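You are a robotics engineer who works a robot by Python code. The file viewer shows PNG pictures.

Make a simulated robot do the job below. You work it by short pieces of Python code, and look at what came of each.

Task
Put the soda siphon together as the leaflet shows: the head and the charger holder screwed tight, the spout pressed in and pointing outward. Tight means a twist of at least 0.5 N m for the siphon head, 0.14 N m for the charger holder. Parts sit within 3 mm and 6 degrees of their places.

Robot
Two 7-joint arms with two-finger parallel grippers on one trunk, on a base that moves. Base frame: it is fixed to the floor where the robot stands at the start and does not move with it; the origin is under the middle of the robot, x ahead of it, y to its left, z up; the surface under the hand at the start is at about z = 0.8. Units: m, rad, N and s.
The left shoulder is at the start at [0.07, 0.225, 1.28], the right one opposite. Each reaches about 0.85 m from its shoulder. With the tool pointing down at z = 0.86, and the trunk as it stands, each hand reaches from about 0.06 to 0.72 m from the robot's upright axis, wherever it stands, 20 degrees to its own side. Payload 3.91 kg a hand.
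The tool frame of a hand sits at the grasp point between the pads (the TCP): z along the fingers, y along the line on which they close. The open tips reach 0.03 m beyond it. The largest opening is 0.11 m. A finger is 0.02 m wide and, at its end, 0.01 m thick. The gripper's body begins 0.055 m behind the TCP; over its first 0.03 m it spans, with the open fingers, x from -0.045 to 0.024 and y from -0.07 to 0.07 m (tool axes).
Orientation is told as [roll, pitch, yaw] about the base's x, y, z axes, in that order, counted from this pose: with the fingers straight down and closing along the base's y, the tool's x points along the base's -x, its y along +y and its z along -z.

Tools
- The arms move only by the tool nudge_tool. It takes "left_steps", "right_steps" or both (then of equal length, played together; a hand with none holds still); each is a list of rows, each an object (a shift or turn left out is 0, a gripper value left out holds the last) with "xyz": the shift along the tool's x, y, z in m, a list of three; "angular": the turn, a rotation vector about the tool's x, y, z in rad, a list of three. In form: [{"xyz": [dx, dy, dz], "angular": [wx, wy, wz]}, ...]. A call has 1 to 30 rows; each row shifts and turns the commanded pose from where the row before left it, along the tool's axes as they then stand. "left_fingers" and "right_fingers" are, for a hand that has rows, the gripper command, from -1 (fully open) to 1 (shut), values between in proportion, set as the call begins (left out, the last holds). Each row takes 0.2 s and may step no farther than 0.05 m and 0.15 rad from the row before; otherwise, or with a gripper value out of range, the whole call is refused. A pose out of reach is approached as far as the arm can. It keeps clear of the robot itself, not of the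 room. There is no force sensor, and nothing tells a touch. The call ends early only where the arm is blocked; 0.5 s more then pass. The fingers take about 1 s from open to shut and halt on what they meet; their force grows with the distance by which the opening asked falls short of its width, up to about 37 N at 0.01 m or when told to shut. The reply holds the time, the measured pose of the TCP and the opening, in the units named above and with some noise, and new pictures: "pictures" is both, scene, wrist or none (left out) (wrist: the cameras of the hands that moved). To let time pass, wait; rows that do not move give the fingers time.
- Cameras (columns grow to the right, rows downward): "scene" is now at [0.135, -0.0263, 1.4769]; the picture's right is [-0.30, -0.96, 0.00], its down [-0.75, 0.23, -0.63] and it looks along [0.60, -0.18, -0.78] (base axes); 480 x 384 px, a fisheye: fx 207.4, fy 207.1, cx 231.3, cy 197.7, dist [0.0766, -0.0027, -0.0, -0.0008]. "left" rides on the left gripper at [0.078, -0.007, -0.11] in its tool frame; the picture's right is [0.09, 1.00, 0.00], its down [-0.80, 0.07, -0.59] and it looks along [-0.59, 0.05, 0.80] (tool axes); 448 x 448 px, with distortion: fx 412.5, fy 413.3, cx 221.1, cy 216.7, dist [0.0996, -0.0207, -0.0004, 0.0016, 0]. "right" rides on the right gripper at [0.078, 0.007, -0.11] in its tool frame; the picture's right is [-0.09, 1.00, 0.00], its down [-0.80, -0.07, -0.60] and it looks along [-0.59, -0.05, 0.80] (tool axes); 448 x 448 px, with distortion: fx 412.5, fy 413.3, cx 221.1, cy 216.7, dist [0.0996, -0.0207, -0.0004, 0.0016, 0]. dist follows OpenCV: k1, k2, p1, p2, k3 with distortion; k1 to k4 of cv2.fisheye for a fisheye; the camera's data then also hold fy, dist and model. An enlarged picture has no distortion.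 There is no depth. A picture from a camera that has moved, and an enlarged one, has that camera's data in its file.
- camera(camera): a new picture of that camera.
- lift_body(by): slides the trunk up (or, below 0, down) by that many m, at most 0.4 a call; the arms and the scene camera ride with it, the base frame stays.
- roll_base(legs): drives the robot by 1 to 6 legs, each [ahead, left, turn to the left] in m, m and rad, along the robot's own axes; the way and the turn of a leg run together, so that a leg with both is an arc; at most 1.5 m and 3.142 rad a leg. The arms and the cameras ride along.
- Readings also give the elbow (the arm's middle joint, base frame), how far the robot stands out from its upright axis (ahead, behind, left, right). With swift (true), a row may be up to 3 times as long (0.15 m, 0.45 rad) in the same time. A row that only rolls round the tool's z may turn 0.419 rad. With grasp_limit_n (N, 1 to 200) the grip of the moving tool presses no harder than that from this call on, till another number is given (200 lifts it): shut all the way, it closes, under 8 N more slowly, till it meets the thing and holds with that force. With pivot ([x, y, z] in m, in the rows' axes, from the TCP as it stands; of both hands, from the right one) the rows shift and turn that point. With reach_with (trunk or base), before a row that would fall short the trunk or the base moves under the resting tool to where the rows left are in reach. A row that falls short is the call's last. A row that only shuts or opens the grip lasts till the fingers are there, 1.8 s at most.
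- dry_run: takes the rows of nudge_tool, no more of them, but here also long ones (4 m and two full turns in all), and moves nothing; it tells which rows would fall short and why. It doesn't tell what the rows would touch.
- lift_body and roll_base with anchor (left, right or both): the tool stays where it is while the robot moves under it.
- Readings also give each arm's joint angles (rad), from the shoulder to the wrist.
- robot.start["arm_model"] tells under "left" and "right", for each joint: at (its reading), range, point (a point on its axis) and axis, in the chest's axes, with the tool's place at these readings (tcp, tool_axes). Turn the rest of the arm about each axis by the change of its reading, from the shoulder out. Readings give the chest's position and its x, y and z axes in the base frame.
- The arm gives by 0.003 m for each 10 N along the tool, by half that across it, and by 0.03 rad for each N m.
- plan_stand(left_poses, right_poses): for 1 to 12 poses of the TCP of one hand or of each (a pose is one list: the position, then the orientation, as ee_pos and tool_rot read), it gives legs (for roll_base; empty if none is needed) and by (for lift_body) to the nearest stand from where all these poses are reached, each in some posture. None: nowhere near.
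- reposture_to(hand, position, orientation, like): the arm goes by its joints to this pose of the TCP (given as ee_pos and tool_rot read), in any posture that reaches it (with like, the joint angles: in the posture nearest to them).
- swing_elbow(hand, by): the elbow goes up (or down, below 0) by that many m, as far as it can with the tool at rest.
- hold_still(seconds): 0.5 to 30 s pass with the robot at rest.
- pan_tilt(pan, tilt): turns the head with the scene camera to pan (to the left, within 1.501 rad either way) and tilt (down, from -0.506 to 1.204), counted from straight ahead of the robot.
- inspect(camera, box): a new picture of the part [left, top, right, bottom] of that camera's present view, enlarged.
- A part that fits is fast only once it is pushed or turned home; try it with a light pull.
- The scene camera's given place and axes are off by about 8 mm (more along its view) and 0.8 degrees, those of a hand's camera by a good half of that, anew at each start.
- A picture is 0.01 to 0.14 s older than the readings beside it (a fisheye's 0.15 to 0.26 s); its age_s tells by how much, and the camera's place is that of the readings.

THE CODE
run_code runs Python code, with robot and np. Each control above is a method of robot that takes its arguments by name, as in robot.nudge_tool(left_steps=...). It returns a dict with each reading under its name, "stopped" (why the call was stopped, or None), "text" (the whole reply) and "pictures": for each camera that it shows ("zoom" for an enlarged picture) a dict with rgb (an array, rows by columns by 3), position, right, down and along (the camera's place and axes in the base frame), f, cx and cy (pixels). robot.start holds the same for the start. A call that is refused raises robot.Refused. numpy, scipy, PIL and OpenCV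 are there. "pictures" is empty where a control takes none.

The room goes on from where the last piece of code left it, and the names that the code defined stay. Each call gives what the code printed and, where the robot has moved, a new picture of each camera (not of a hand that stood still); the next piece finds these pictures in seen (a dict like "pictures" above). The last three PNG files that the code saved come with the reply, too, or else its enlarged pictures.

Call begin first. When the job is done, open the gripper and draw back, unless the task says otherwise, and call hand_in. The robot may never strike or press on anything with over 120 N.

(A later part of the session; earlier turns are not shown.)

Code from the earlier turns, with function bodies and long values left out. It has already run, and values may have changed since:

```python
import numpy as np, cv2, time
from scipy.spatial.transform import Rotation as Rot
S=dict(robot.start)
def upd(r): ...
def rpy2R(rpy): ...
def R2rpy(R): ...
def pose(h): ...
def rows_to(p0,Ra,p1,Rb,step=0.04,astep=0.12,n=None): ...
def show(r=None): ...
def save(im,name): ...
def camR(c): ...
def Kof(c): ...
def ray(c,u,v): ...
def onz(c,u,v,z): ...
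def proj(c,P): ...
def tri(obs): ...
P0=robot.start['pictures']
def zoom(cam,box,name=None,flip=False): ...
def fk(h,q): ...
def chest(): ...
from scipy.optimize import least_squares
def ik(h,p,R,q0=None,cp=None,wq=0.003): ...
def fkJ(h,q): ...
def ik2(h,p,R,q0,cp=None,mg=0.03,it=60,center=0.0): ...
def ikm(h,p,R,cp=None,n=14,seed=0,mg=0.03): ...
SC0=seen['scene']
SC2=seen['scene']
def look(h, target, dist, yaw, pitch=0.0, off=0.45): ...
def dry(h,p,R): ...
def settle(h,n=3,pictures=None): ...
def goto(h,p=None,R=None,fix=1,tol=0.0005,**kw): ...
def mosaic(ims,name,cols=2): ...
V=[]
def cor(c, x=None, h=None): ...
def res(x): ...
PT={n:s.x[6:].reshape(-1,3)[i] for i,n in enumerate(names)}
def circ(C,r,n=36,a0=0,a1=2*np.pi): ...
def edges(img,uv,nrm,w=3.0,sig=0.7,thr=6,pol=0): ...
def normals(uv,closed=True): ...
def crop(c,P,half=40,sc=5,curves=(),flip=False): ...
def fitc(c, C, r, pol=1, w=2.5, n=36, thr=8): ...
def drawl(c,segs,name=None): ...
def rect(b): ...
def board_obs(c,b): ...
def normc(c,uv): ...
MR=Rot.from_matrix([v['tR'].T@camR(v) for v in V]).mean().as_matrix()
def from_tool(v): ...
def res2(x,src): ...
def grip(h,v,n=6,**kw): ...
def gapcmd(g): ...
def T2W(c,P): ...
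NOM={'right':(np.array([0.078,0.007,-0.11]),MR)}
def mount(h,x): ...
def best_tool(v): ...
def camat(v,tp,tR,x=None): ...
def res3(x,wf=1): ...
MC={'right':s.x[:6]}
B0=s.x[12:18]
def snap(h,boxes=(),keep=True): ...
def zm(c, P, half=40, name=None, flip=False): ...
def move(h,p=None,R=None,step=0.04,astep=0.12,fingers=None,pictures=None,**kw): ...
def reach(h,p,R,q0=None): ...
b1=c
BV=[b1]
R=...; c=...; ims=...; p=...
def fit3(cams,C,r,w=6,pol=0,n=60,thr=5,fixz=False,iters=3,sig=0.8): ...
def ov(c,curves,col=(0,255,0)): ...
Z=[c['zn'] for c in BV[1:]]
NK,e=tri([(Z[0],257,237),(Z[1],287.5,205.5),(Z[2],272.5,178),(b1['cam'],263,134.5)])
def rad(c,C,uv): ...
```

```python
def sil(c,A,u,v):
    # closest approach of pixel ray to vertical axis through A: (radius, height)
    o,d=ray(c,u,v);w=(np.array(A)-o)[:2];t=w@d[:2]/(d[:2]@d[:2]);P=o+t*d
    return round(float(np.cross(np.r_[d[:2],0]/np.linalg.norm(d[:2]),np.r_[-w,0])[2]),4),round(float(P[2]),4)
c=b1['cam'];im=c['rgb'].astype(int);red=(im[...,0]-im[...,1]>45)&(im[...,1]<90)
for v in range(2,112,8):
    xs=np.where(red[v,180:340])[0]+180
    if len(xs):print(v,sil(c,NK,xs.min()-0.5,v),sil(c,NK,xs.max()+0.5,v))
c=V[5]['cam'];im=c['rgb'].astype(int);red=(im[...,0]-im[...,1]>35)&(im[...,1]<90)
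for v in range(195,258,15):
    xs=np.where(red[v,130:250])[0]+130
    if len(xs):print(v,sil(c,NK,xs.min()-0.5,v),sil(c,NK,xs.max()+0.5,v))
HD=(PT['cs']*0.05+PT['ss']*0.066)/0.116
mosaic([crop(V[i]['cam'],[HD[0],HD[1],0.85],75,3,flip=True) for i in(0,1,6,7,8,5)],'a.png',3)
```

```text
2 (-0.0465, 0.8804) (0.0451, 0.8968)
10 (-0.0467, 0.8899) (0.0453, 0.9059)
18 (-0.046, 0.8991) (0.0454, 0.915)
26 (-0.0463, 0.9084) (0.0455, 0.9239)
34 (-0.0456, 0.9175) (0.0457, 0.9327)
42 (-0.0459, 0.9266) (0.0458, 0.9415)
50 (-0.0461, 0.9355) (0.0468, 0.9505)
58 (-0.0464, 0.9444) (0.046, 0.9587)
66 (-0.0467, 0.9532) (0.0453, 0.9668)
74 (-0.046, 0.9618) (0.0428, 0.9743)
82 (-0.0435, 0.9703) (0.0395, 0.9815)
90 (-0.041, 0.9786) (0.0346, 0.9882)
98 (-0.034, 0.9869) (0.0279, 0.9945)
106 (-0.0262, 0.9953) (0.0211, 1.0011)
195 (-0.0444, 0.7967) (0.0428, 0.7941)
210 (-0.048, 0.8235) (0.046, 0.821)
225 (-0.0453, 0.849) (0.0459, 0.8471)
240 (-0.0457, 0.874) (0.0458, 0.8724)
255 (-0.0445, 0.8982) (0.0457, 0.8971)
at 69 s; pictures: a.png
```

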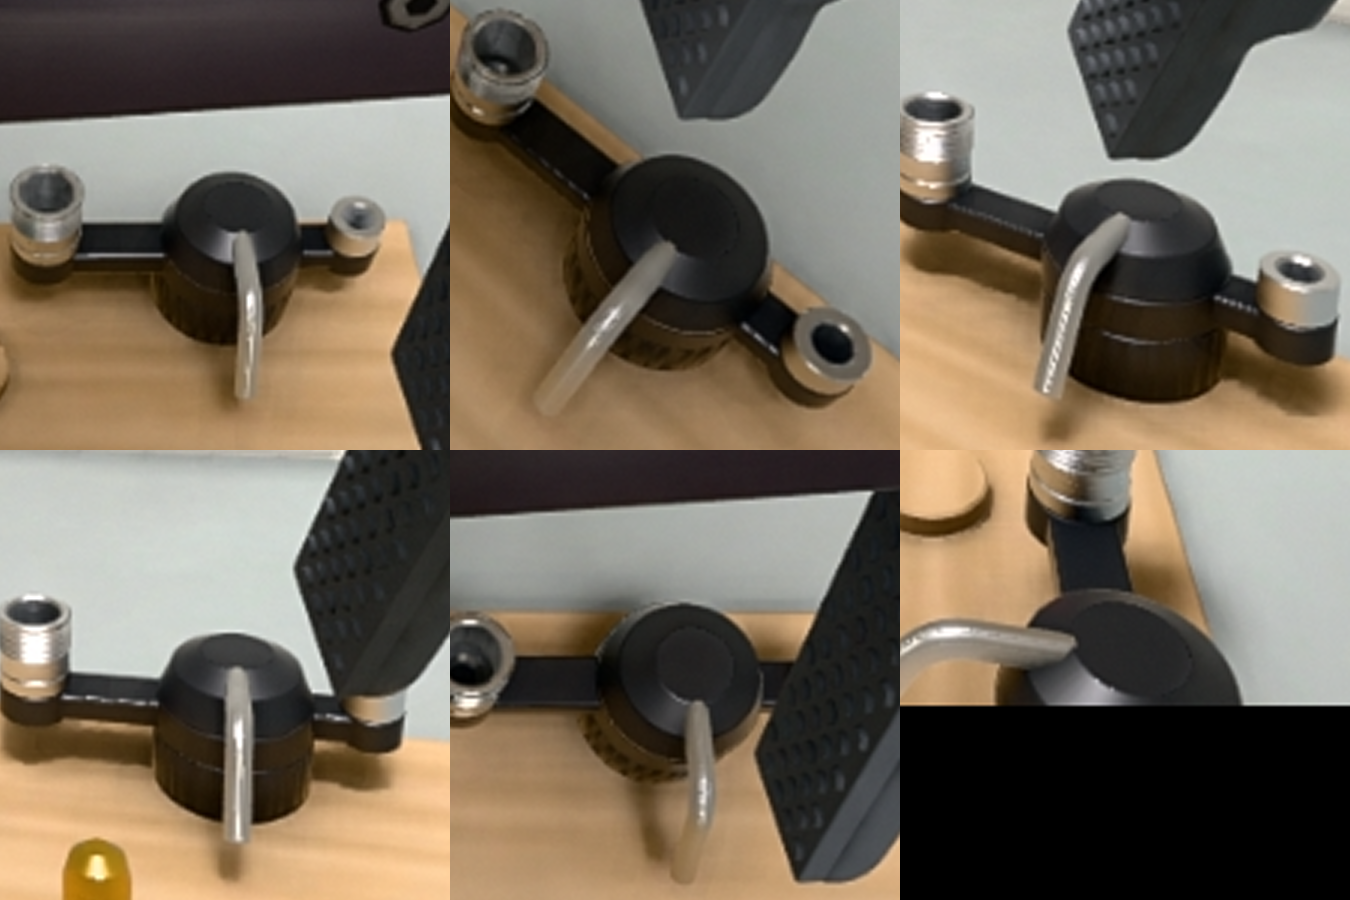

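```python
def down(yaw,pitch=0): return Rot.from_euler('z',yaw).as_matrix()@rpy2R([0,pitch,0])
def rel(h,d=(0,0,0),dyaw=0,step=0.02,astep=0.12,n=None,**kw):
    p0,Ra=pose(h);Rb=Rot.from_euler('z',dyaw).as_matrix()@Ra
    rows=rows_to(p0,Ra,p0+np.array(d,float),Rb,step,astep,n)
    r=upd(robot.nudge_tool(**{h+'_steps':rows},**kw))
    if r['stopped']:print('STOPPED',r['stopped'])
    return r
r=move('right',[0.66,-0.14,1.12],down(0.3),fingers=gapcmd(0.065))
r=move('right',[0.690,-0.1446,0.94],down(0.3));show()
c=snap('right');z=zm(c,PT['ins'],70)
C,rr,e=fit3([z],PT['ins'],0.0097,w=10,pol=1,fixz=True);print(C,rr,e,c['bt'][0])
C2,rr,e=fit3([z],C,0.018,w=6,pol=-1,fixz=True);print(C2,rr,e)
save(ov(z,[circ(C,0.0097),circ(C,0.018)]),'a.png')
```

```text
left [0.578, 0.3373, 1.2813] [0.002, -0.305, -0.003] gap 0.1098 q [2.616, 1.103, -2.182, 2.07, -1.48, 0.3, 2.45]
right [0.6893, -0.1422, 0.9421] [-0.002, 0.0, 0.298] gap 0.0647 q [1.585, 0.384, -2.185, 1.204, -0.997, 0.215, 2.154]
t 72.8 stopped None
[ 0.691  -0.1436  0.8754] 0.00970463809673164 0.05939371564880891 [ 0.6894 -0.1417  0.9419]
[ 0.6912 -0.1436  0.8754] 0.017422058526890813 0.13871884737678436
at 73 s; pictures: scene, right, a.png
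```

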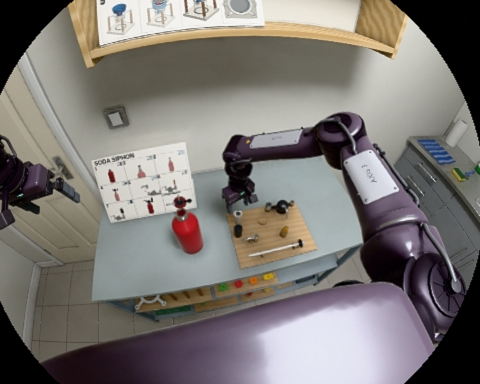

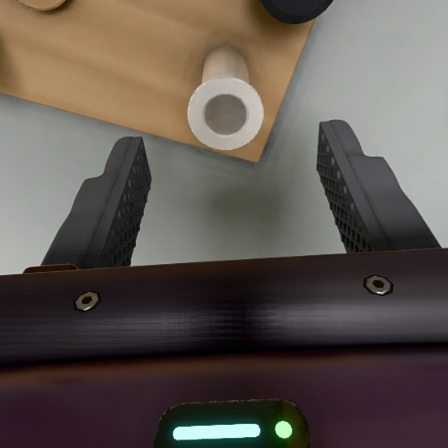

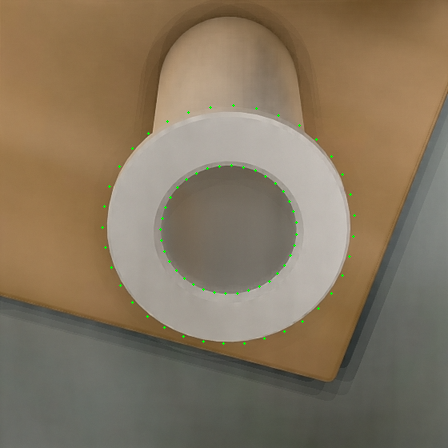

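```python
r=rel('right',[0.0014,-0.0018,-0.044],step=0.012)
c=snap('right');z=zm(c,PT['ins'],90)
C,rr,e=fit3([z],PT['ins'],0.0174,w=12,pol=-1,fixz=True);print(C,rr,e,c['bt'][0],c['bt'][1].T@(C-c['bt'][0]),R2rpy(c['bt'][1]))
save(ov(z,[circ(C,0.0097),circ(C,rr)]),'a.png')
```

```text
[ 0.6913 -0.1433  0.8754] 0.017429865106151604 0.3600987184995101 [ 0.6905 -0.1444  0.8965] [-0.0011  0.0008  0.0211] [-0.001   0.      0.2971]
at 75 s; pictures: scene, right, a.png
```

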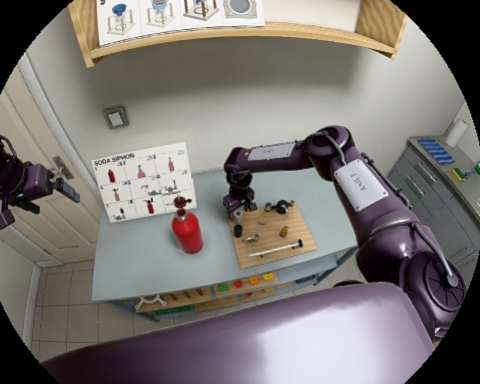

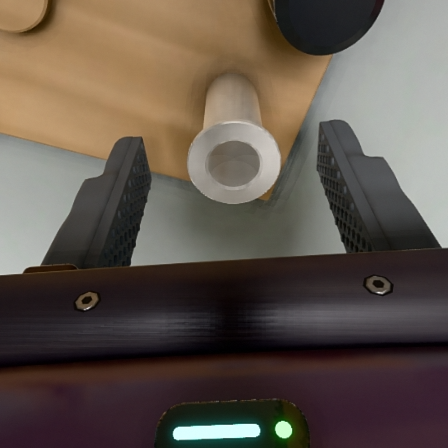

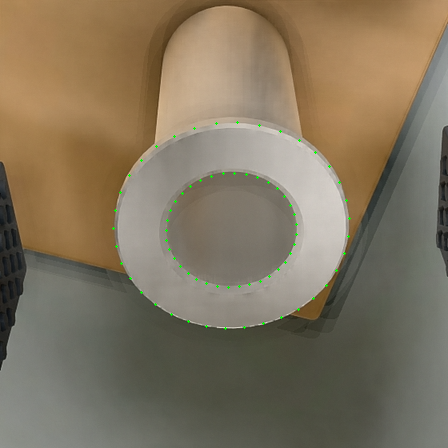

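```python
r=rel('right',[0.0005,0.0009,0.0005])
print(grip('right',gapcmd(0.042),4))
print(grip('right',1,8,grasp_limit_n=10))
c0=snap('right');z0=zm(c0,PT['ins'],90)
r=rel('right',[0,0,0.03],step=0.006)
r=rel('right',[0,0,0.06],step=0.02)
c=snap('right');z=zm(c,c['bt'][0]-[0,0,0.021],90);show()
mosaic([z0['rgb'],z['rgb']],'a.png')
z=zoom('scene',[205,165,275,235],'b.png')
```

```text
0.0419
0.0345
left [0.579, 0.3386, 1.2818] [0.001, -0.305, -0.003] gap 0.1098 q [2.616, 1.101, -2.182, 2.066, -1.482, 0.302, 2.449]
right [0.6905, -0.1464, 0.9854] [0.0, 0.005, 0.302] gap 0.0043 q [1.669, 0.435, -2.142, 1.276, -1.084, 0.234, 2.142]
t 84.0 stopped None
at 84 s; pictures: scene, right, a.png, b.png
```

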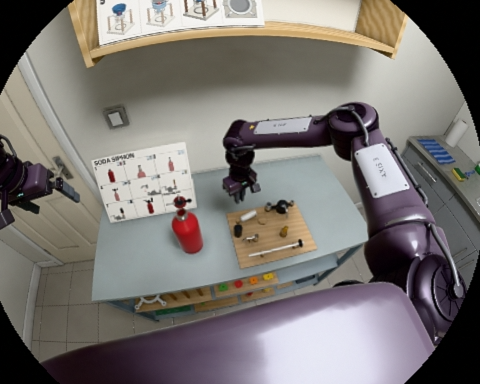

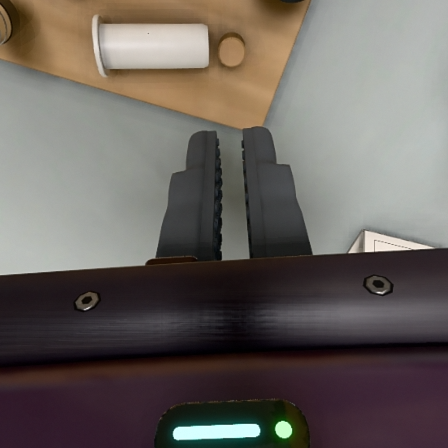

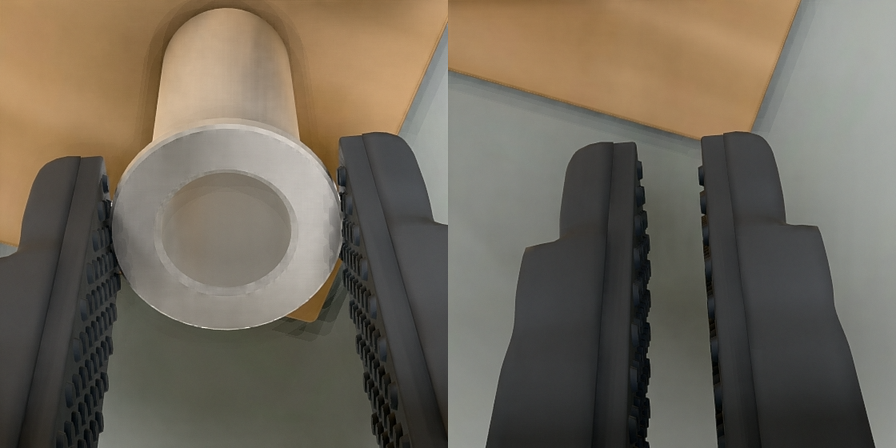

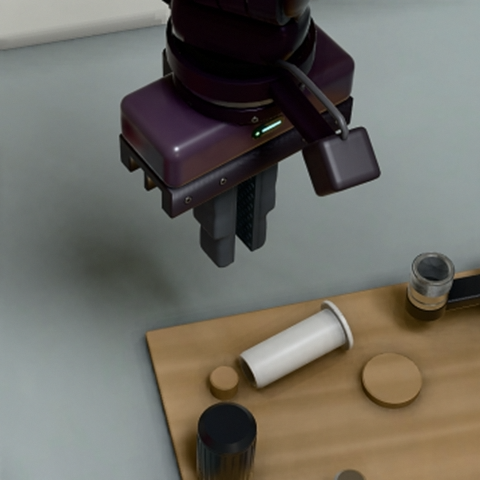

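```python
grip('right',-1,4,grasp_limit_n=200)
IV=[];ims=[];IC=np.array([0.685,-0.2,0.823])
for yaw,pt,d in[(0.3,0.1,0.27),(1.7,0.1,0.27),(1.0,-0.35,0.3)]:
    p,R=look('right',IC,d,yaw,pt,0.42);print(p,reach('right',p,R))
    r=move('right',p,R);c=snap('right');IV.append(c);c['zn']=zm(c,IC,85);ims+=[c['rgb'],c['zn']['rgb']]
    if r['err']>0.006:break
mosaic(ims[0::2]+ims[1::2],'a.png',3);show()
```

```text
[ 0.6665 -0.2018  0.9619] (np.float64(0.0002), array([ 1.64,  0.5 , -2.21,  1.23, -1.1 ,  0.29,  2.04]))
[ 0.6836 -0.2186  0.9619] (np.float64(0.0001), array([ 1.78,  0.41, -2.5 ,  1.32, -0.86,  0.31,  0.82]))
[ 0.628  -0.2795  0.9616] (np.float64(0.0001), array([ 1.55,  1.11, -2.06,  1.59, -0.76,  0.16,  1.07]))
left [0.5793, 0.337, 1.2812] [0.002, -0.305, -0.003] gap 0.1098 q [2.616, 1.1, -2.185, 2.065, -1.477, 0.302, 2.449]
right [0.6274, -0.2774, 0.9608] [0.002, -0.351, 1.004] gap 0.1092 q [1.538, 1.124, -2.028, 1.611, -0.777, 0.14, 1.063]
t 94.2 stopped None
at 94 s; pictures: scene, right, a.png
```

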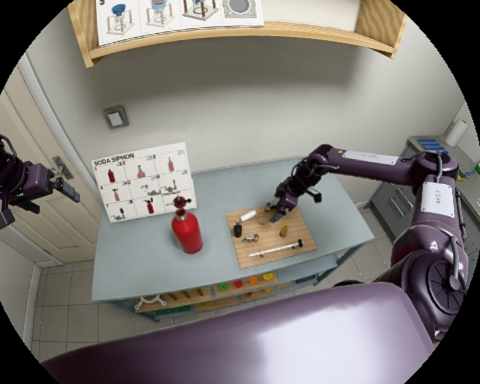

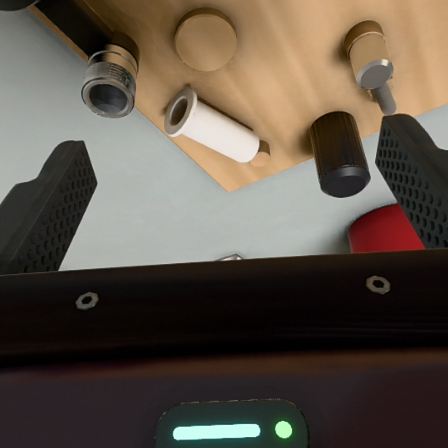

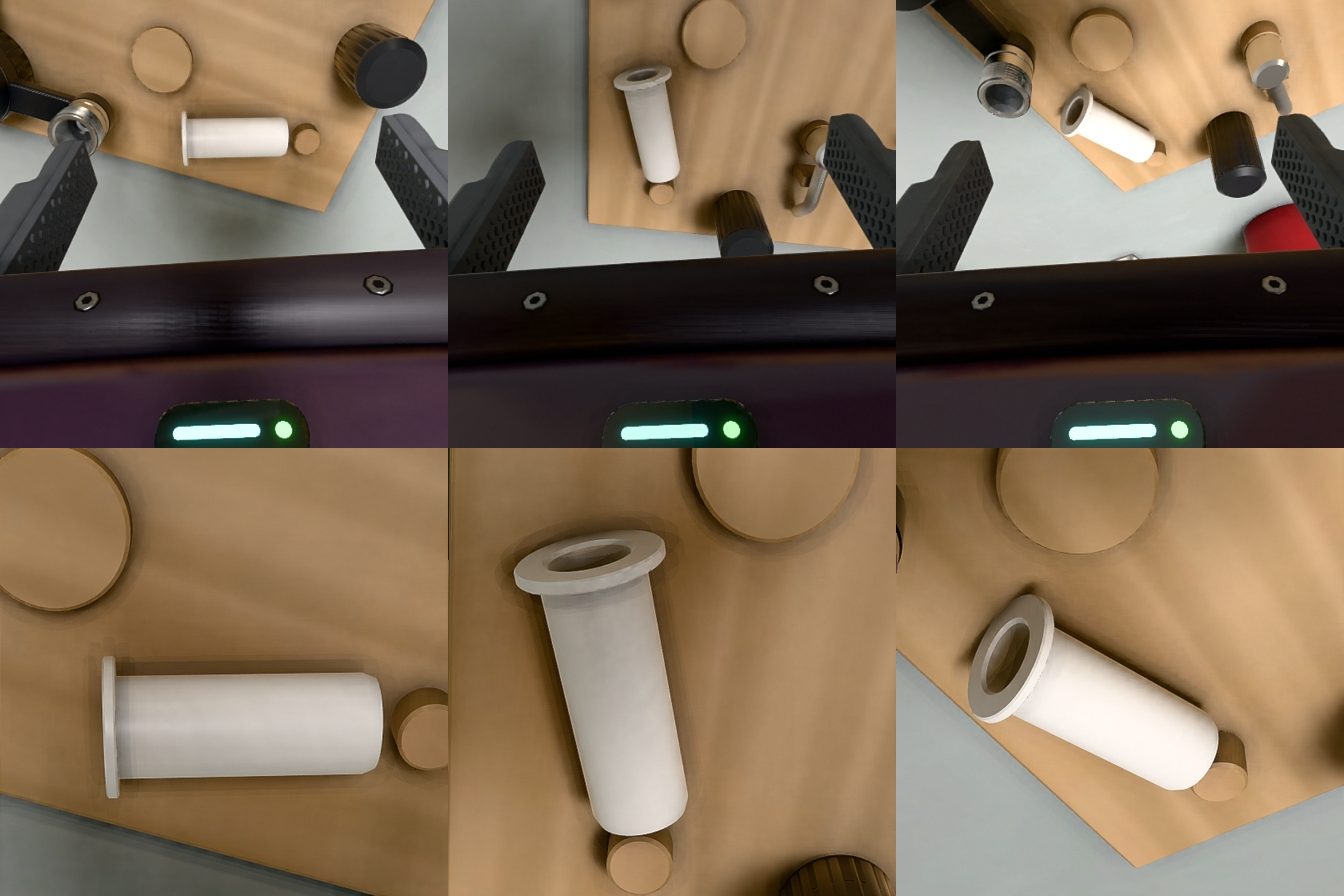

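```python
def refine_line(c,a,b,n=12,w=4,thr=5):
    uv=np.linspace(np.array(a,float),np.array(b,float),n);nr=normals(uv,False);e,ok=edges(c['rgb'],uv,nr,w,thr=thr);return e[ok]
def fitcyl(sils,A,B,r,fixr=False):
    # sils: list of (cam, pixels on the outline); A,B first guesses of two axis points
    A=np.array(A,float);B=np.array(B,float);d=(B-A)/np.linalg.norm(B-A)
    e1=np.cross(d,[0.3,0.2,1] if abs(d[2])<0.8 else [1,0,0]);e1/=np.linalg.norm(e1);e2=np.cross(d,e1)
    R=[(c['position'],normc(c,uv)@camR(c).T) for c,uv in sils]
    def ab(x):return A+x[0]*e1+x[1]*e2,B+x[2]*e1+x[3]*e2
    def f(x):
        a,b=ab(x);dd=(b-a)/np.linalg.norm(b-a);out=[]
        for o,D in R:
            N=np.cross(D,dd);N/=np.linalg.norm(N,axis=1)[:,None];out.append(np.abs(N@(o-a))-(r if fixr else x[4]))
        return np.r_[np.concatenate(out)*1000,x[:4]*1]
    s=least_squares(f,np.r_[np.zeros(4),r],loss='soft_l1',f_scale=0.3,x_scale=0.001);a,b=ab(s.x)
    return a,b,s.x[4],np.abs(s.fun).mean()
Z=[c['zn'] for c in IV]
FT,e=tri([(Z[0],103,279),(Z[1],141,107),(Z[2],110,208)]);print(FT,e)
TP=onz(Z[0],380,275,0.82)
sl=[(Z[0],refine_line(Z[0],(125,228),(360,224))),(Z[0],refine_line(Z[0],(125,330),(360,327))),(Z[1],refine_line(Z[1],(97,160),(143,366))),(Z[1],refine_line(Z[1],(205,135),(240,340))),(Z[2],refine_line(Z[2],(164,183),(314,273))),(Z[2],refine_line(Z[2],(124,270),(270,339)))]
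a,b,rr,e=fitcyl(sl,FT,TP,0.012);dI=(b-a)/np.linalg.norm(b-a);print(a,b,rr,e,dI,np.linalg.norm(b-a),np.degrees(np.arctan2(dI[1],dI[0])),np.degrees(np.arcsin(dI[2])))
IA,IB=a,b
```

```text
[ 0.7038 -0.2262  0.8272] [0.0005, 0.0011, 0.0015]
[ 0.7049 -0.2262  0.8253] [ 0.6905 -0.158   0.8202] 0.012632542653303247 0.1737674096146692 [-0.2058  0.9759 -0.0726] 0.06982295778795368 101.90995027981563 -4.1612066475521425
at 94 s; pictures: none, as the robot has not moved
```

```python
def rod_grasp(d,al):
    d=np.array(d)/np.linalg.norm(d);u=np.array([0,0,1.])-d[2]*d;u/=np.linalg.norm(u)
    z=-u*np.cos(al)+d*np.sin(al);x=-d*np.cos(al)-u*np.sin(al);return np.c_[x,np.cross(z,x),z]
def side(yaw,al): return down(yaw,-(np.pi/2-al))   # fingers point along yaw, al below level; camera under
def side_up(yaw,al): return side(yaw,al)@np.diag([-1.,-1,1])  # camera on top
AL=np.radians(20);Rg=rod_grasp(dI,AL);G=IA+0.021*dI;pg=G-0.0195*Rg[:,2];print(pg,R2rpy(Rg),reach('right',pg,Rg))
for yw in(0.4,0.8,1.2):
    Rs=side_up(yw,AL);print(Rs[:,0],Rs[:,2],[ (round(o[0],2),o[1].round(2),o[2].round(2)) for o in ikm('right',NK+[0,0,0.06]-0.0195*Rs[:,2],Rs)[:2]])
r=move('right',pg+[0,0,0.10],Rg,fingers=gapcmd(0.05))
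r=move('right',pg+[0,0,0.04],Rg);show()
c=snap('right');z=zm(c,G,100)
def rodpts(a,b,r,c,n=15):
    d=(b-a)/np.linalg.norm(b-a);nn=np.cross(d,a-c['position']);nn/=np.linalg.norm(nn)
    return [np.linspace(a,b,n)+s*r*nn for s in(-1,1)]
save(ov(z,rodpts(IA,IB,0.0126,z)),'a.png')
```

```text
[ 0.7017 -0.2109  0.8425] [ 0.     -0.2764  1.7787] (np.float64(0.0001), array([ 1.29,  0.36, -2.27,  0.68, -0.69,  0.64,  0.42]))
[0.315  0.1332 0.9397] [ 0.8655  0.3659 -0.342 ] [(np.float64(0.49), array([ 0.96,  0.65, -1.72,  2.02,  0.6 , -0.92, -2.22]), array([ 0.4 , -0.35,  1.21])), (np.float64(0.49), array([ 0.53,  0.58, -1.28,  2.03,  0.54, -0.83, -2.57]), array([ 0.33, -0.33,  1.14]))]
[0.2383 0.2454 0.9397] [ 0.6547  0.6741 -0.342 ] [(np.float64(0.52), array([ 0.15,  0.46, -0.55,  1.99, -0.44, -0.48, -2.54]), array([ 0.25, -0.31,  1.09])), (np.float64(0.51), array([ 0.28,  0.61, -0.73,  2.  , -0.31, -0.45, -2.41]), array([ 0.28, -0.34,  1.12]))]
[0.1239 0.3188 0.9397] [ 0.3405  0.8758 -0.342 ] [(np.float64(0.73), array([ 0.52,  0.67, -0.75,  1.79, -0.68,  0.01, -2.36]), array([ 0.33, -0.36,  1.16])), (np.float64(0.71), array([ 0.68,  0.77, -0.99,  1.8 , -0.51,  0.07, -2.25]), array([ 0.35, -0.38,  1.19]))]
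left [0.5792, 0.3383, 1.2814] [0.002, -0.305, -0.003] gap 0.1098 q [2.623, 1.1, -2.182, 2.065, -1.484, 0.309, 2.449]
right [0.7042, -0.2125, 0.8805] [-0.004, -0.281, 1.778] gap 0.0499 q [1.41, 0.473, -2.225, 0.887, -0.763, 0.567, 0.417]
t 97.0 stopped None
at 97 s; pictures: scene, right, a.png
```

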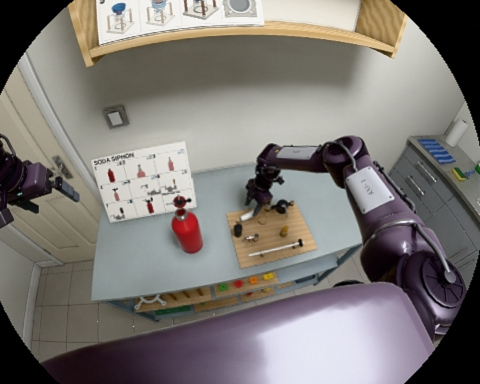

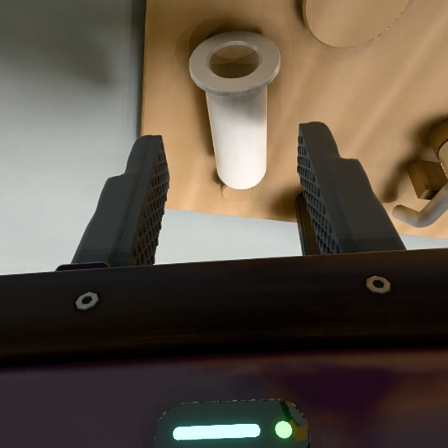

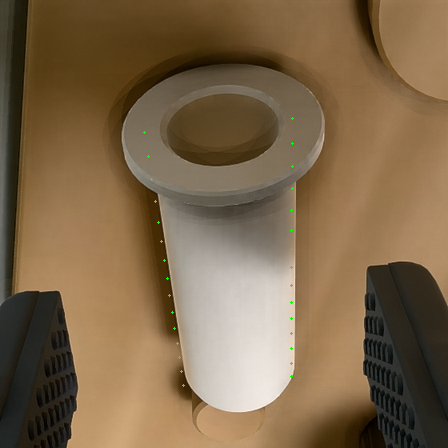

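```python
def toolpos(c): return c['bt'][0]
r=rel('right',pg+[0,0,0.012]-toolpos(c),step=0.01);c=snap('right');print(toolpos(c)-pg)
r=rel('right',pg-toolpos(c),step=0.005);c=snap('right');print(toolpos(c)-pg);show()
z=zm(c,G,110);save(ov(z,rodpts(IA,IB,0.0126,z)),'a.png')
z=zoom('scene',[225,175,295,245],'b.png')
```

```text
[-0.0019  0.0006  0.0132]
[-0.0005 -0.0005 -0.0002]
left [0.5793, 0.3386, 1.2814] [0.002, -0.305, -0.003] gap 0.1098 q [2.618, 1.103, -2.185, 2.07, -1.477, 0.3, 2.45]
right [0.7024, -0.2111, 0.8422] [-0.005, -0.279, 1.779] gap 0.0499 q [1.279, 0.396, -2.189, 0.705, -0.745, 0.585, 0.36]
t 101.0 stopped None
at 101 s; pictures: scene, right, a.png, b.png
```

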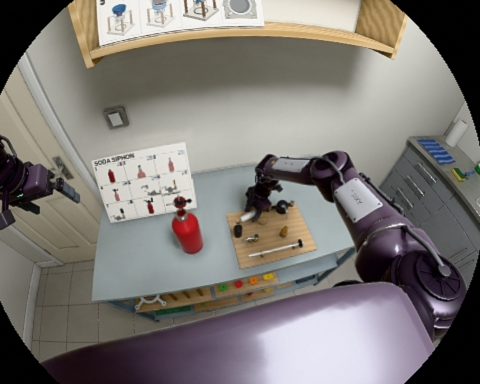

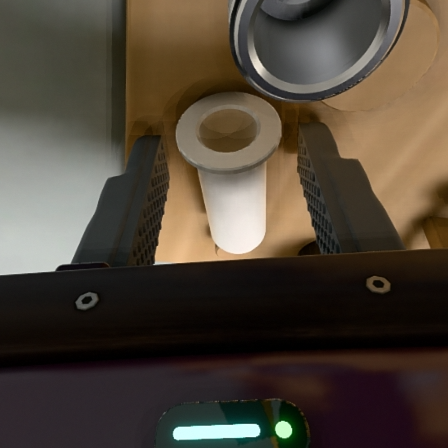

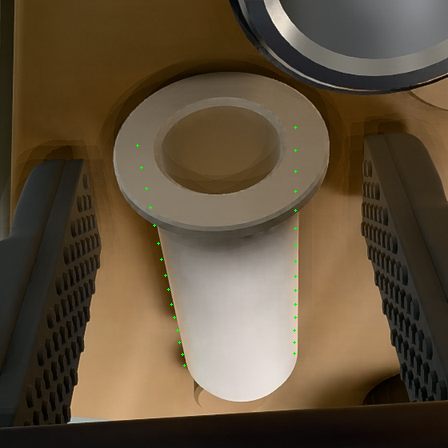

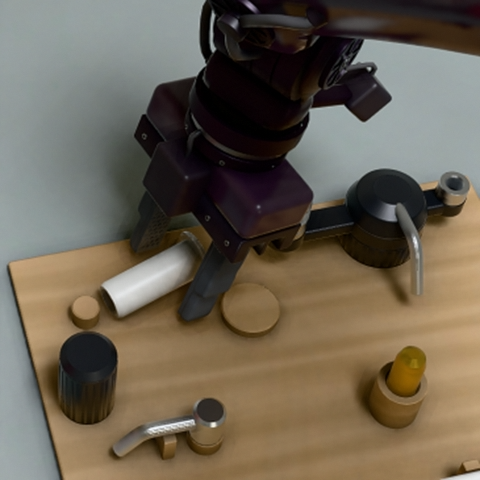

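```python
print(grip('right',gapcmd(0.032),4))
print(grip('right',1,8,grasp_limit_n=20));print(grip('right',1,5))
c0=snap('right');z0=zm(c0,G,110)
r=rel('right',[0,0,0.012],step=0.004)
c=snap('right');z=zm(c,G+[0,0,0.012],110);show()
mosaic([z0['rgb'],z['rgb']],'a.png')
```

```text
0.032
0.0241
0.0241
left [0.5792, 0.3384, 1.2814] [0.002, -0.305, -0.003] gap 0.1098 q [2.618, 1.103, -2.185, 2.07, -1.477, 0.3, 2.45]
right [0.7012, -0.2126, 0.8542] [-0.001, -0.279, 1.778] gap 0.0241 q [1.309, 0.419, -2.18, 0.75, -0.771, 0.572, 0.358]
t 108.1 stopped None
at 108 s; pictures: scene, right, a.png
```

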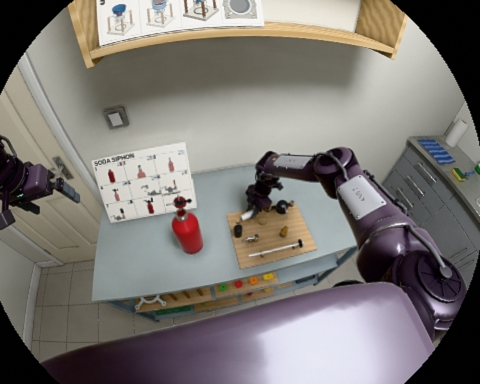

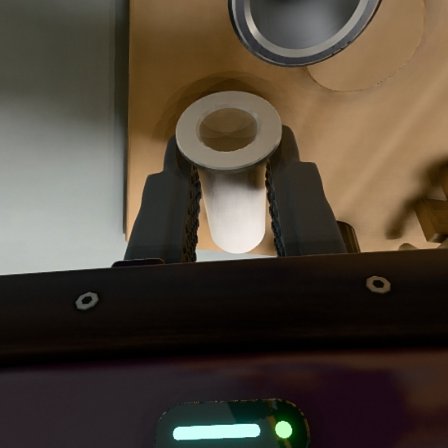

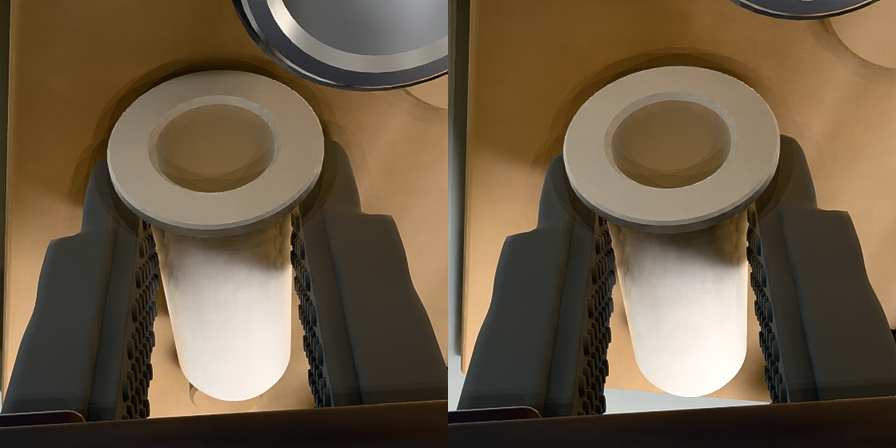

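```python
IN_a=c0['bt'][1].T@(IA-c0['bt'][0]);IN_d=c0['bt'][1].T@dI;print(IN_a,IN_d)
r=rel('right',[0,0,0.06],step=0.02)
r=move('right',[0.66,-0.17,1.05]);print(S['right_finger_gap'])
LV=[];ims=[]
cL=robot.camera(camera='left')['pictures']['left'];tp,tR=pose('left')
NOM['left']=(np.array([0.078,-0.007,-0.11]),np.diag([1,-1.,1])@MR@np.diag([-1.,1,1]));print(NOM['left'][1],tR.T@camR(cL))
MC['left']=np.zeros(6)
for yaw,pt,d in[(-0.2,-0.25,0.30),(-1.0,-0.1,0.29),(-1.9,-0.15,0.29),(-1.2,-0.6,0.36)]:
    p,R=look('left',NK,d,yaw,pt,0.42);print(p,reach('left',p,R))
    r=move('left',p,R);c=snap('left');LV.append(c);c['zn']=zm(c,NK,50);ims+=[c['rgb'],c['zn']['rgb']]
    if r['err']>0.006:break
mosaic(ims[0::2],'a.png',2);mosaic(ims[1::2],'b.png',2);show()
```

```text
[0.0188 0.0007 0.0128] [-0.9389  0.0004  0.3442]
0.0241
[[ 0.089  -0.801  -0.592 ]
 [ 0.996   0.0712  0.0534]
 [-0.0006 -0.5944  0.8042]] [[ 0.0871 -0.8007 -0.5926]
 [ 0.9963  0.0711  0.0504]
 [ 0.0017 -0.5948  0.8039]]
[0.567  0.0781 1.1746] (np.float64(0.0001), array([ 2.16,  0.37, -1.96,  2.01, -1.15,  0.18,  2.99]))
[0.6159 0.1105 1.1767] (np.float64(0.0001), array([ 2.23,  0.37, -2.17,  1.77, -1.01,  0.5 ,  1.96]))
[0.6656 0.1273 1.1737] (np.float64(0.0001), array([ 2.25,  0.25, -2.39,  1.52, -0.81,  0.77,  0.98]))
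[0.5775 0.2315 1.1684] (np.float64(0.0), array([ 2.18,  1.26, -2.17,  2.12, -0.88,  0.33,  1.33]))
left [0.5739, 0.2312, 1.1696] [0.002, -0.605, -1.204] gap 0.1098 q [2.185, 1.283, -2.161, 2.143, -0.894, 0.33, 1.326]
right [0.6618, -0.1663, 1.0515] [0.002, -0.278, 1.779] gap 0.0241 q [1.74, 0.738, -2.009, 1.475, -1.107, 0.391, 0.565]
t 122.8 stopped None
at 123 s; pictures: scene, right, left, a.png, b.png
```

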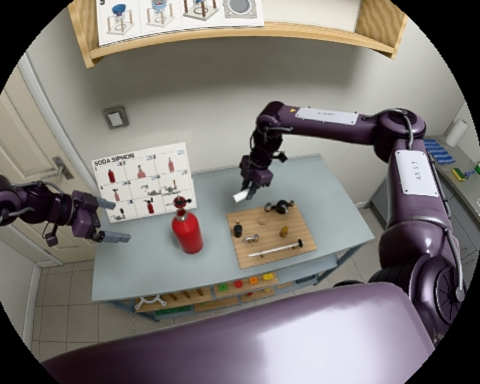

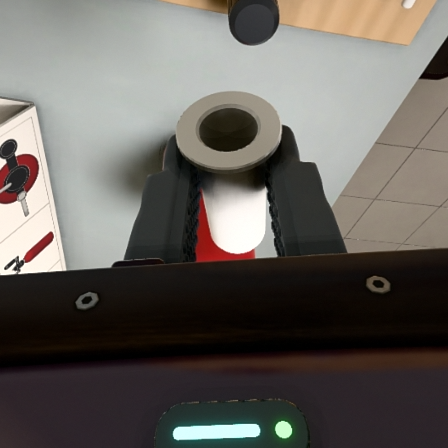

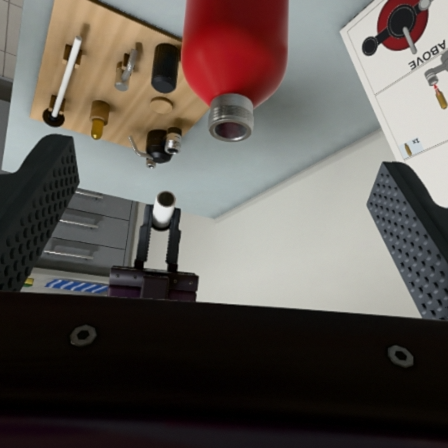

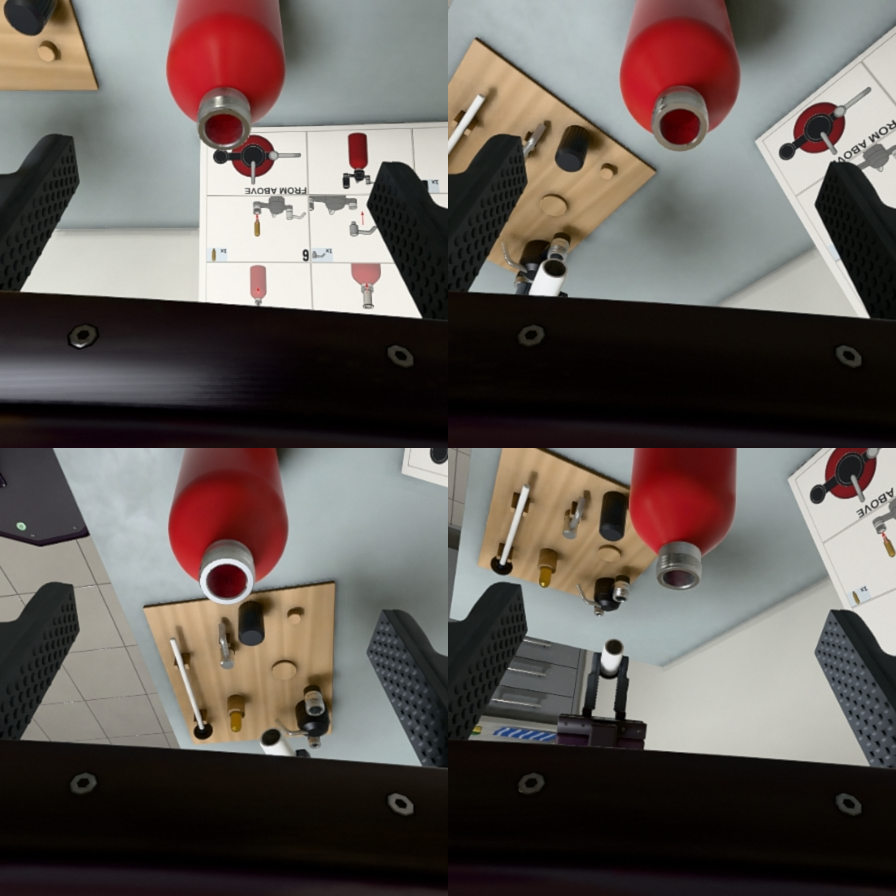

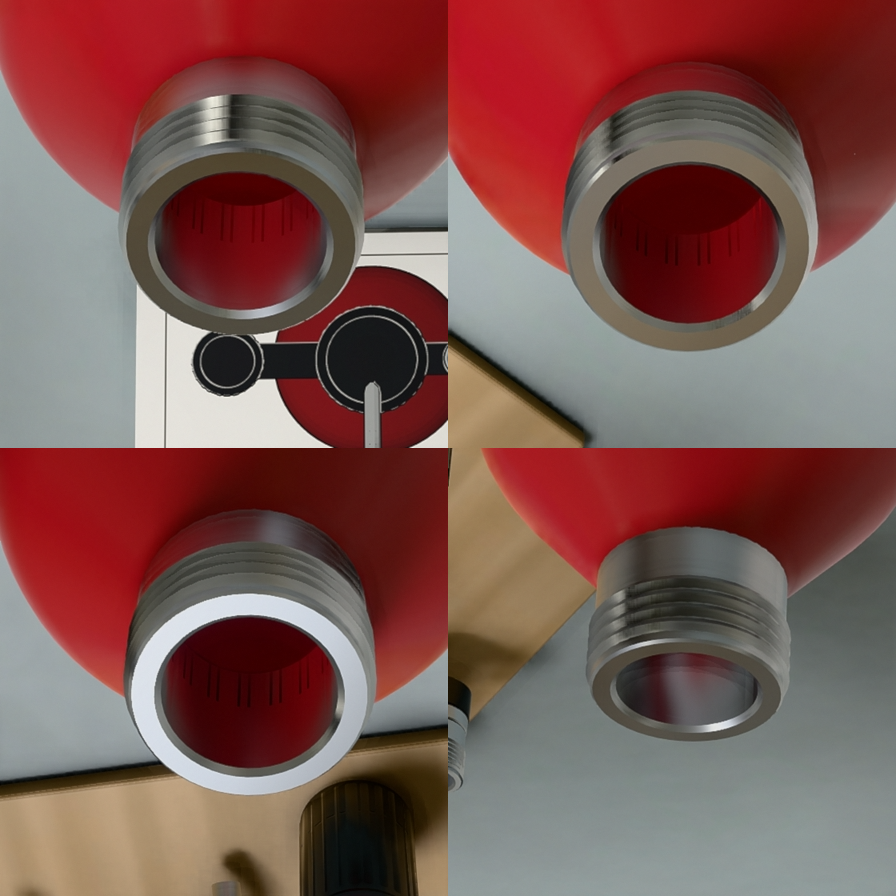

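```python
def zpix2main(c,z,uv):
    o,d=ray(z['raw'],*uv);return proj(c,np.array(c['position'])+d)[0]
obsN=[]
for c,uv in list(zip(LV,[(241.5,245.5),(243,242.5),(250,248),(238.5,244.5)]))+list(zip(BV[1:],[(257,237),(287.5,205.5),(272.5,178)])):
    z=c['zn'];C=onz(z,*uv,NK[2]);f=fitc(z,C,0.0144,pol=0,w=3,n=60,thr=4);print(uv,f)
    obsN.append((c,zpix2main(c,z,f[0])))
obsN.append((b1,np.array([263,134.5])))
KK=rect(B0);obsK=[(0,1,(98,89)),(1,1,(208,171)),(2,1,(335,134)),(1,0,(28,39)),(2,0,(143,158))]
FL=[(1,-1,73,136),(-1,-1,79,181),(1,1,383,161),(-1,1,367,204)]
def res4(x):
    E=x[9:].reshape(-1,6);out=[];cs=[]
    for i,(c,uv) in enumerate(obsN):
        cc=camat(c,c['bt'][0]+E[i,:3],Rot.from_rotvec(E[i,3:]).as_matrix()@c['bt'][1],x[:6] if c['h']=='left' else MC['right']);cs.append(cc)
        out.append((proj(cc,x[6:9])[0]-uv)/0.3)
    for i,k,uv in obsK: out.append((proj(cs[i],KK[k])[0]-uv)/1.2)
    cc=camat(LV[0],np.zeros(3),np.eye(3),x[:6])
    out.append((proj(cc,[[sx*0.0092,sy*0.0553,0.0292] for sx,sy,_,_ in FL])-np.array([f[2:] for f in FL])).ravel()/1.0)
    return np.r_[np.concatenate(out),(E/([0.0005]*3+[0.002]*3)).ravel(),x[:3]/0.004,x[3:6]/0.006]
s=least_squares(res4,np.r_[np.zeros(6),NK,np.zeros(6*len(obsN))],x_scale=0.001);print(s.x[:9],np.sqrt(np.diag(np.linalg.inv(s.jac.T@s.jac)))[:9]);print(s.fun.round(1))
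MC['left']=s.x[:6];NK=s.x[6:9]
```

```text
(241.5, 245.5) (array([240.319 , 247.2187]), np.float64(0.01484829641591829), np.float64(0.20492296777187935), np.int64(52))
(243, 242.5) (array([242.3512, 244.9697]), np.float64(0.01394890298546395), np.float64(0.28047362484494553), np.int64(48))
(250, 248) (array([248.9331, 250.3767]), np.float64(0.014730980083044671), np.float64(0.21791747810389617), np.int64(60))
(238.5, 244.5) (array([238.0755, 245.7887]), np.float64(0.014845404565474903), np.float64(0.2756576250000853), np.int64(49))
(257, 237) (array([255.0243, 239.2298]), np.float64(0.01445232755248135), np.float64(0.08866639875346558), np.int64(46))
(287.5, 205.5) (array([286.1961, 207.8779]), np.float64(0.014431116420459928), np.float64(0.09675092666133489), np.int64(49))
(272.5, 178) (array([271.9958, 181.2448]), np.float64(0.01444839617676136), np.float64(0.0953900840774734), np.int64(58))
[-0.0001 -0.0009  0.005   0.0009 -0.0095 -0.0031  0.6492  0.0653  1.0289] [0.0004 0.0004 0.0005 0.002  0.002  0.0024 0.0003 0.0003 0.0004]
[ 0.  -0.2  0.2  0.3 -0.1 -0.3  0.4 -0.1  0.5 -0.  -0.4 -0.1 -0.3 -0.4
 -0.   0.8 -0.7 -0.3 -0.1  0.3 -0.2  0.8 -1.1 -0.6  0.3  1.5 -0.1  0.2
  0.4  0.2 -0.5  0.4 -0.  -0.6 -0.6 -0.1 -0.4 -0.2  0.6 -0.3  0.2 -0.2
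  0.5 -0.3  0.4 -0.4 -0.3  0.1 -0.  -0.7  0.4 -0.   0.6  0.4 -0.2  0.4
 -0.3  0.6 -1.2 -0.1  0.  -0.   0.7  0.3  0.5 -0.8 -0.2 -0.5 -0.3 -0.2
 -0.6 -0.9 -0.6 -0.6  0.5 -0.2  0.5  0.7  1.4  1.5 -0.5 -0.2 -0.  -0.2
  1.2  0.1 -1.6 -0.5]
at 123 s; pictures: none, as the robot has not moved
```

```python
def path_rows(h,wps,step=0.04,astep=0.12):
    p,R=pose(h);rows=[]
    for p1,R1 in wps:
        p1=np.array(p1,float);rows+=rows_to(p,R,p1,R1,step,astep);p,R=p1,R1
    return rows
def drywp(h,wps):
    rows=path_rows(h,wps,0.15,0.35);t=robot.dry_run(**{h+'_steps':rows})['text'];return t
wps=[([0.62,-0.13,1.12],down(3.0)),([0.62,-0.13,1.12],down(0.7+np.pi)),([0.61,-0.06,1.13],side_up(0.7,AL))]
print(drywp('right',wps))
def lookR(h,target,dist,R,off=0.42):
    d=np.array([-np.sin(off),-0.04 if h=='right' else 0.04,np.cos(off)]);d/=np.linalg.norm(d)
    return np.array(target)-R@(NOM[h][0]+dist*d)
RL=side_up(-0.87,-0.1);pL=lookR('left',NK+[0,0,0.03],0.29,RL,0.42);print(pL)
wl=[([0.55,0.27,1.15],down(-2.2)),([0.55,0.27,1.15],down(-0.87-np.pi)),(pL,RL)]
print(drywp('left',wl))
```

```text
every row is in reach
[0.5509 0.1889 1.0835]
every row is in reach
at 123 s; pictures: scene
```

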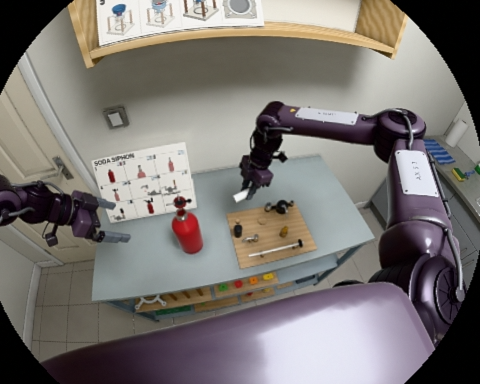

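```python
def follow(h,wps,step=0.04,astep=0.12):
    for p,R in wps:
        r=move(h,p,R,step=step,astep=astep)
        if r['stopped'] or r['err']>0.008 or r['aerr']>0.04: print('halt');return False
    return True
ok=follow('right',wps);print(ok)
ok=follow('left',wl);print(ok);show()
```

```text
True
True
left [0.5492, 0.1894, 1.0843] [-3.092, 1.47, -0.813] gap 0.1098 q [0.988, 1.23, -2.126, 1.993, 0.925, 0.36, -2.136]
right [0.6105, -0.0622, 1.1285] [-0.026, 1.223, -2.464] gap 0.0241 q [1.525, 1.218, -2.162, 2.253, 0.264, -0.333, -1.878]
t 140.3 stopped None
at 140 s; pictures: scene, right, left
```

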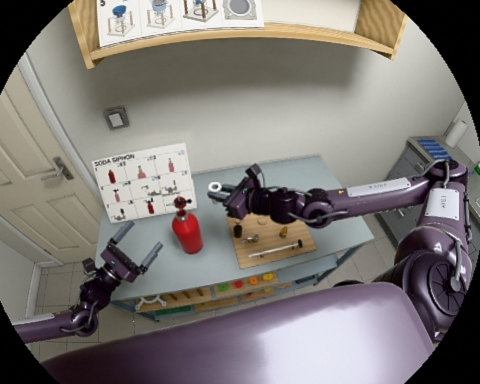

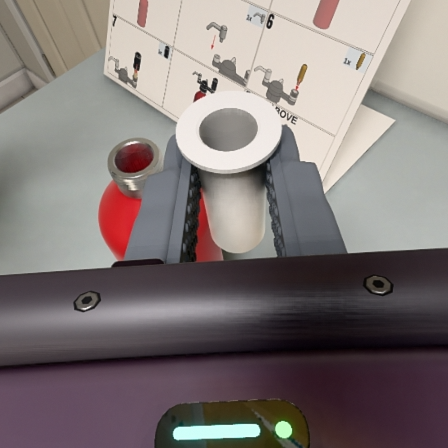

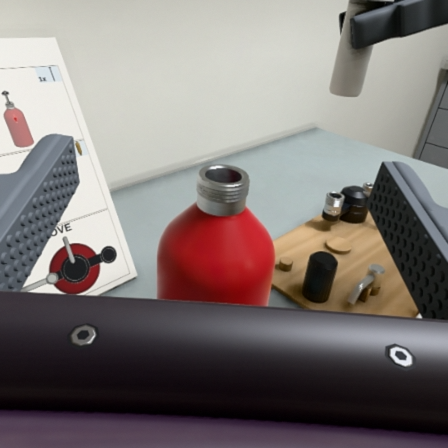

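```python
Rs=side_up(0.7,AL);tipT=IN_a+0.069*IN_d;print(Rs@IN_d)
r=move('right',NK+[0,0,0.03]-Rs@tipT,Rs,step=0.025)
c=snap('right');r=rel('right',NK+[0,0,0.012]-Rs@tipT-toolpos(c),step=0.006)
c=snap('right');tipW=c['bt'][0]+c['bt'][1]@tipT;print(tipW-NK,c['bt'][1]@IN_d)
cl=snap('left');z=zm(cl,NK+[0,0,0.025],75)
aW=c['bt'][0]+c['bt'][1]@IN_a
save(cv2.resize(ov(z,rodpts(aW,tipW,0.0126,z)+[circ(NK,0.0146)]),None,fx=2,fy=2),'a.png')
zs=zoom('scene',[155,170,215,230],'b.png')
```

```text
[ 0.002   0.0012 -1.    ]
[0.0005 0.001  0.0103] [ 0.0015 -0.004  -1.    ]
at 146 s; pictures: scene, right, a.png, b.png
```

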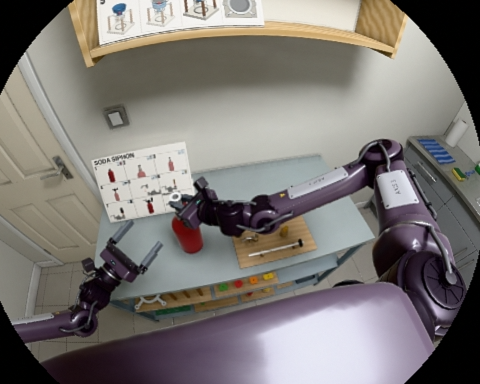

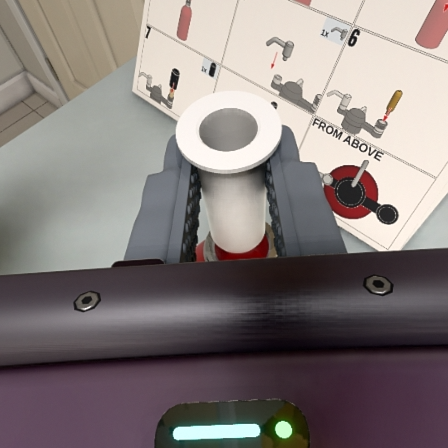

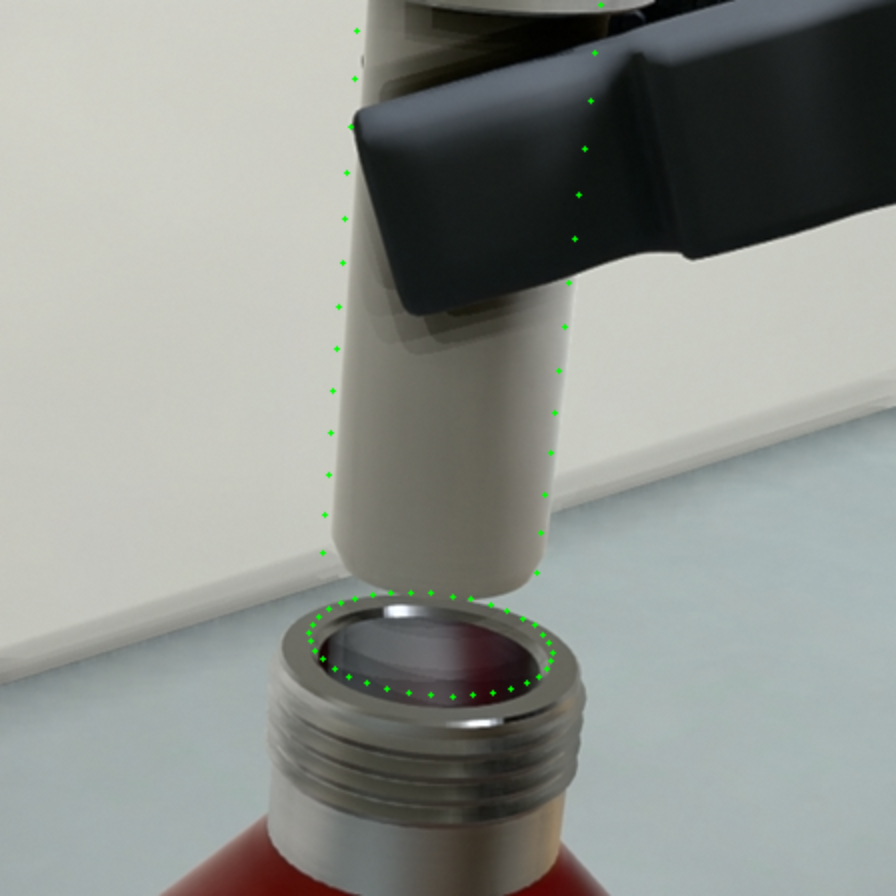

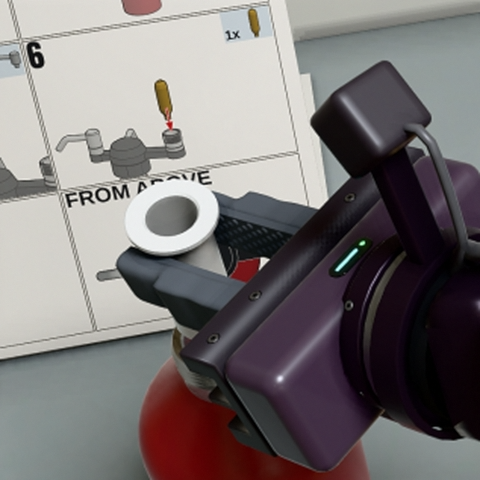

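```python
z=zm(c,NK+[0,0,0.012],50)
save(cv2.resize(ov(z,rodpts(aW,tipW,0.0126,z)+[circ(NK,0.0146),circ(NK,0.0182)]),None,fx=2,fy=2),'a.png')
```

```text
at 146 s; pictures: a.png
```

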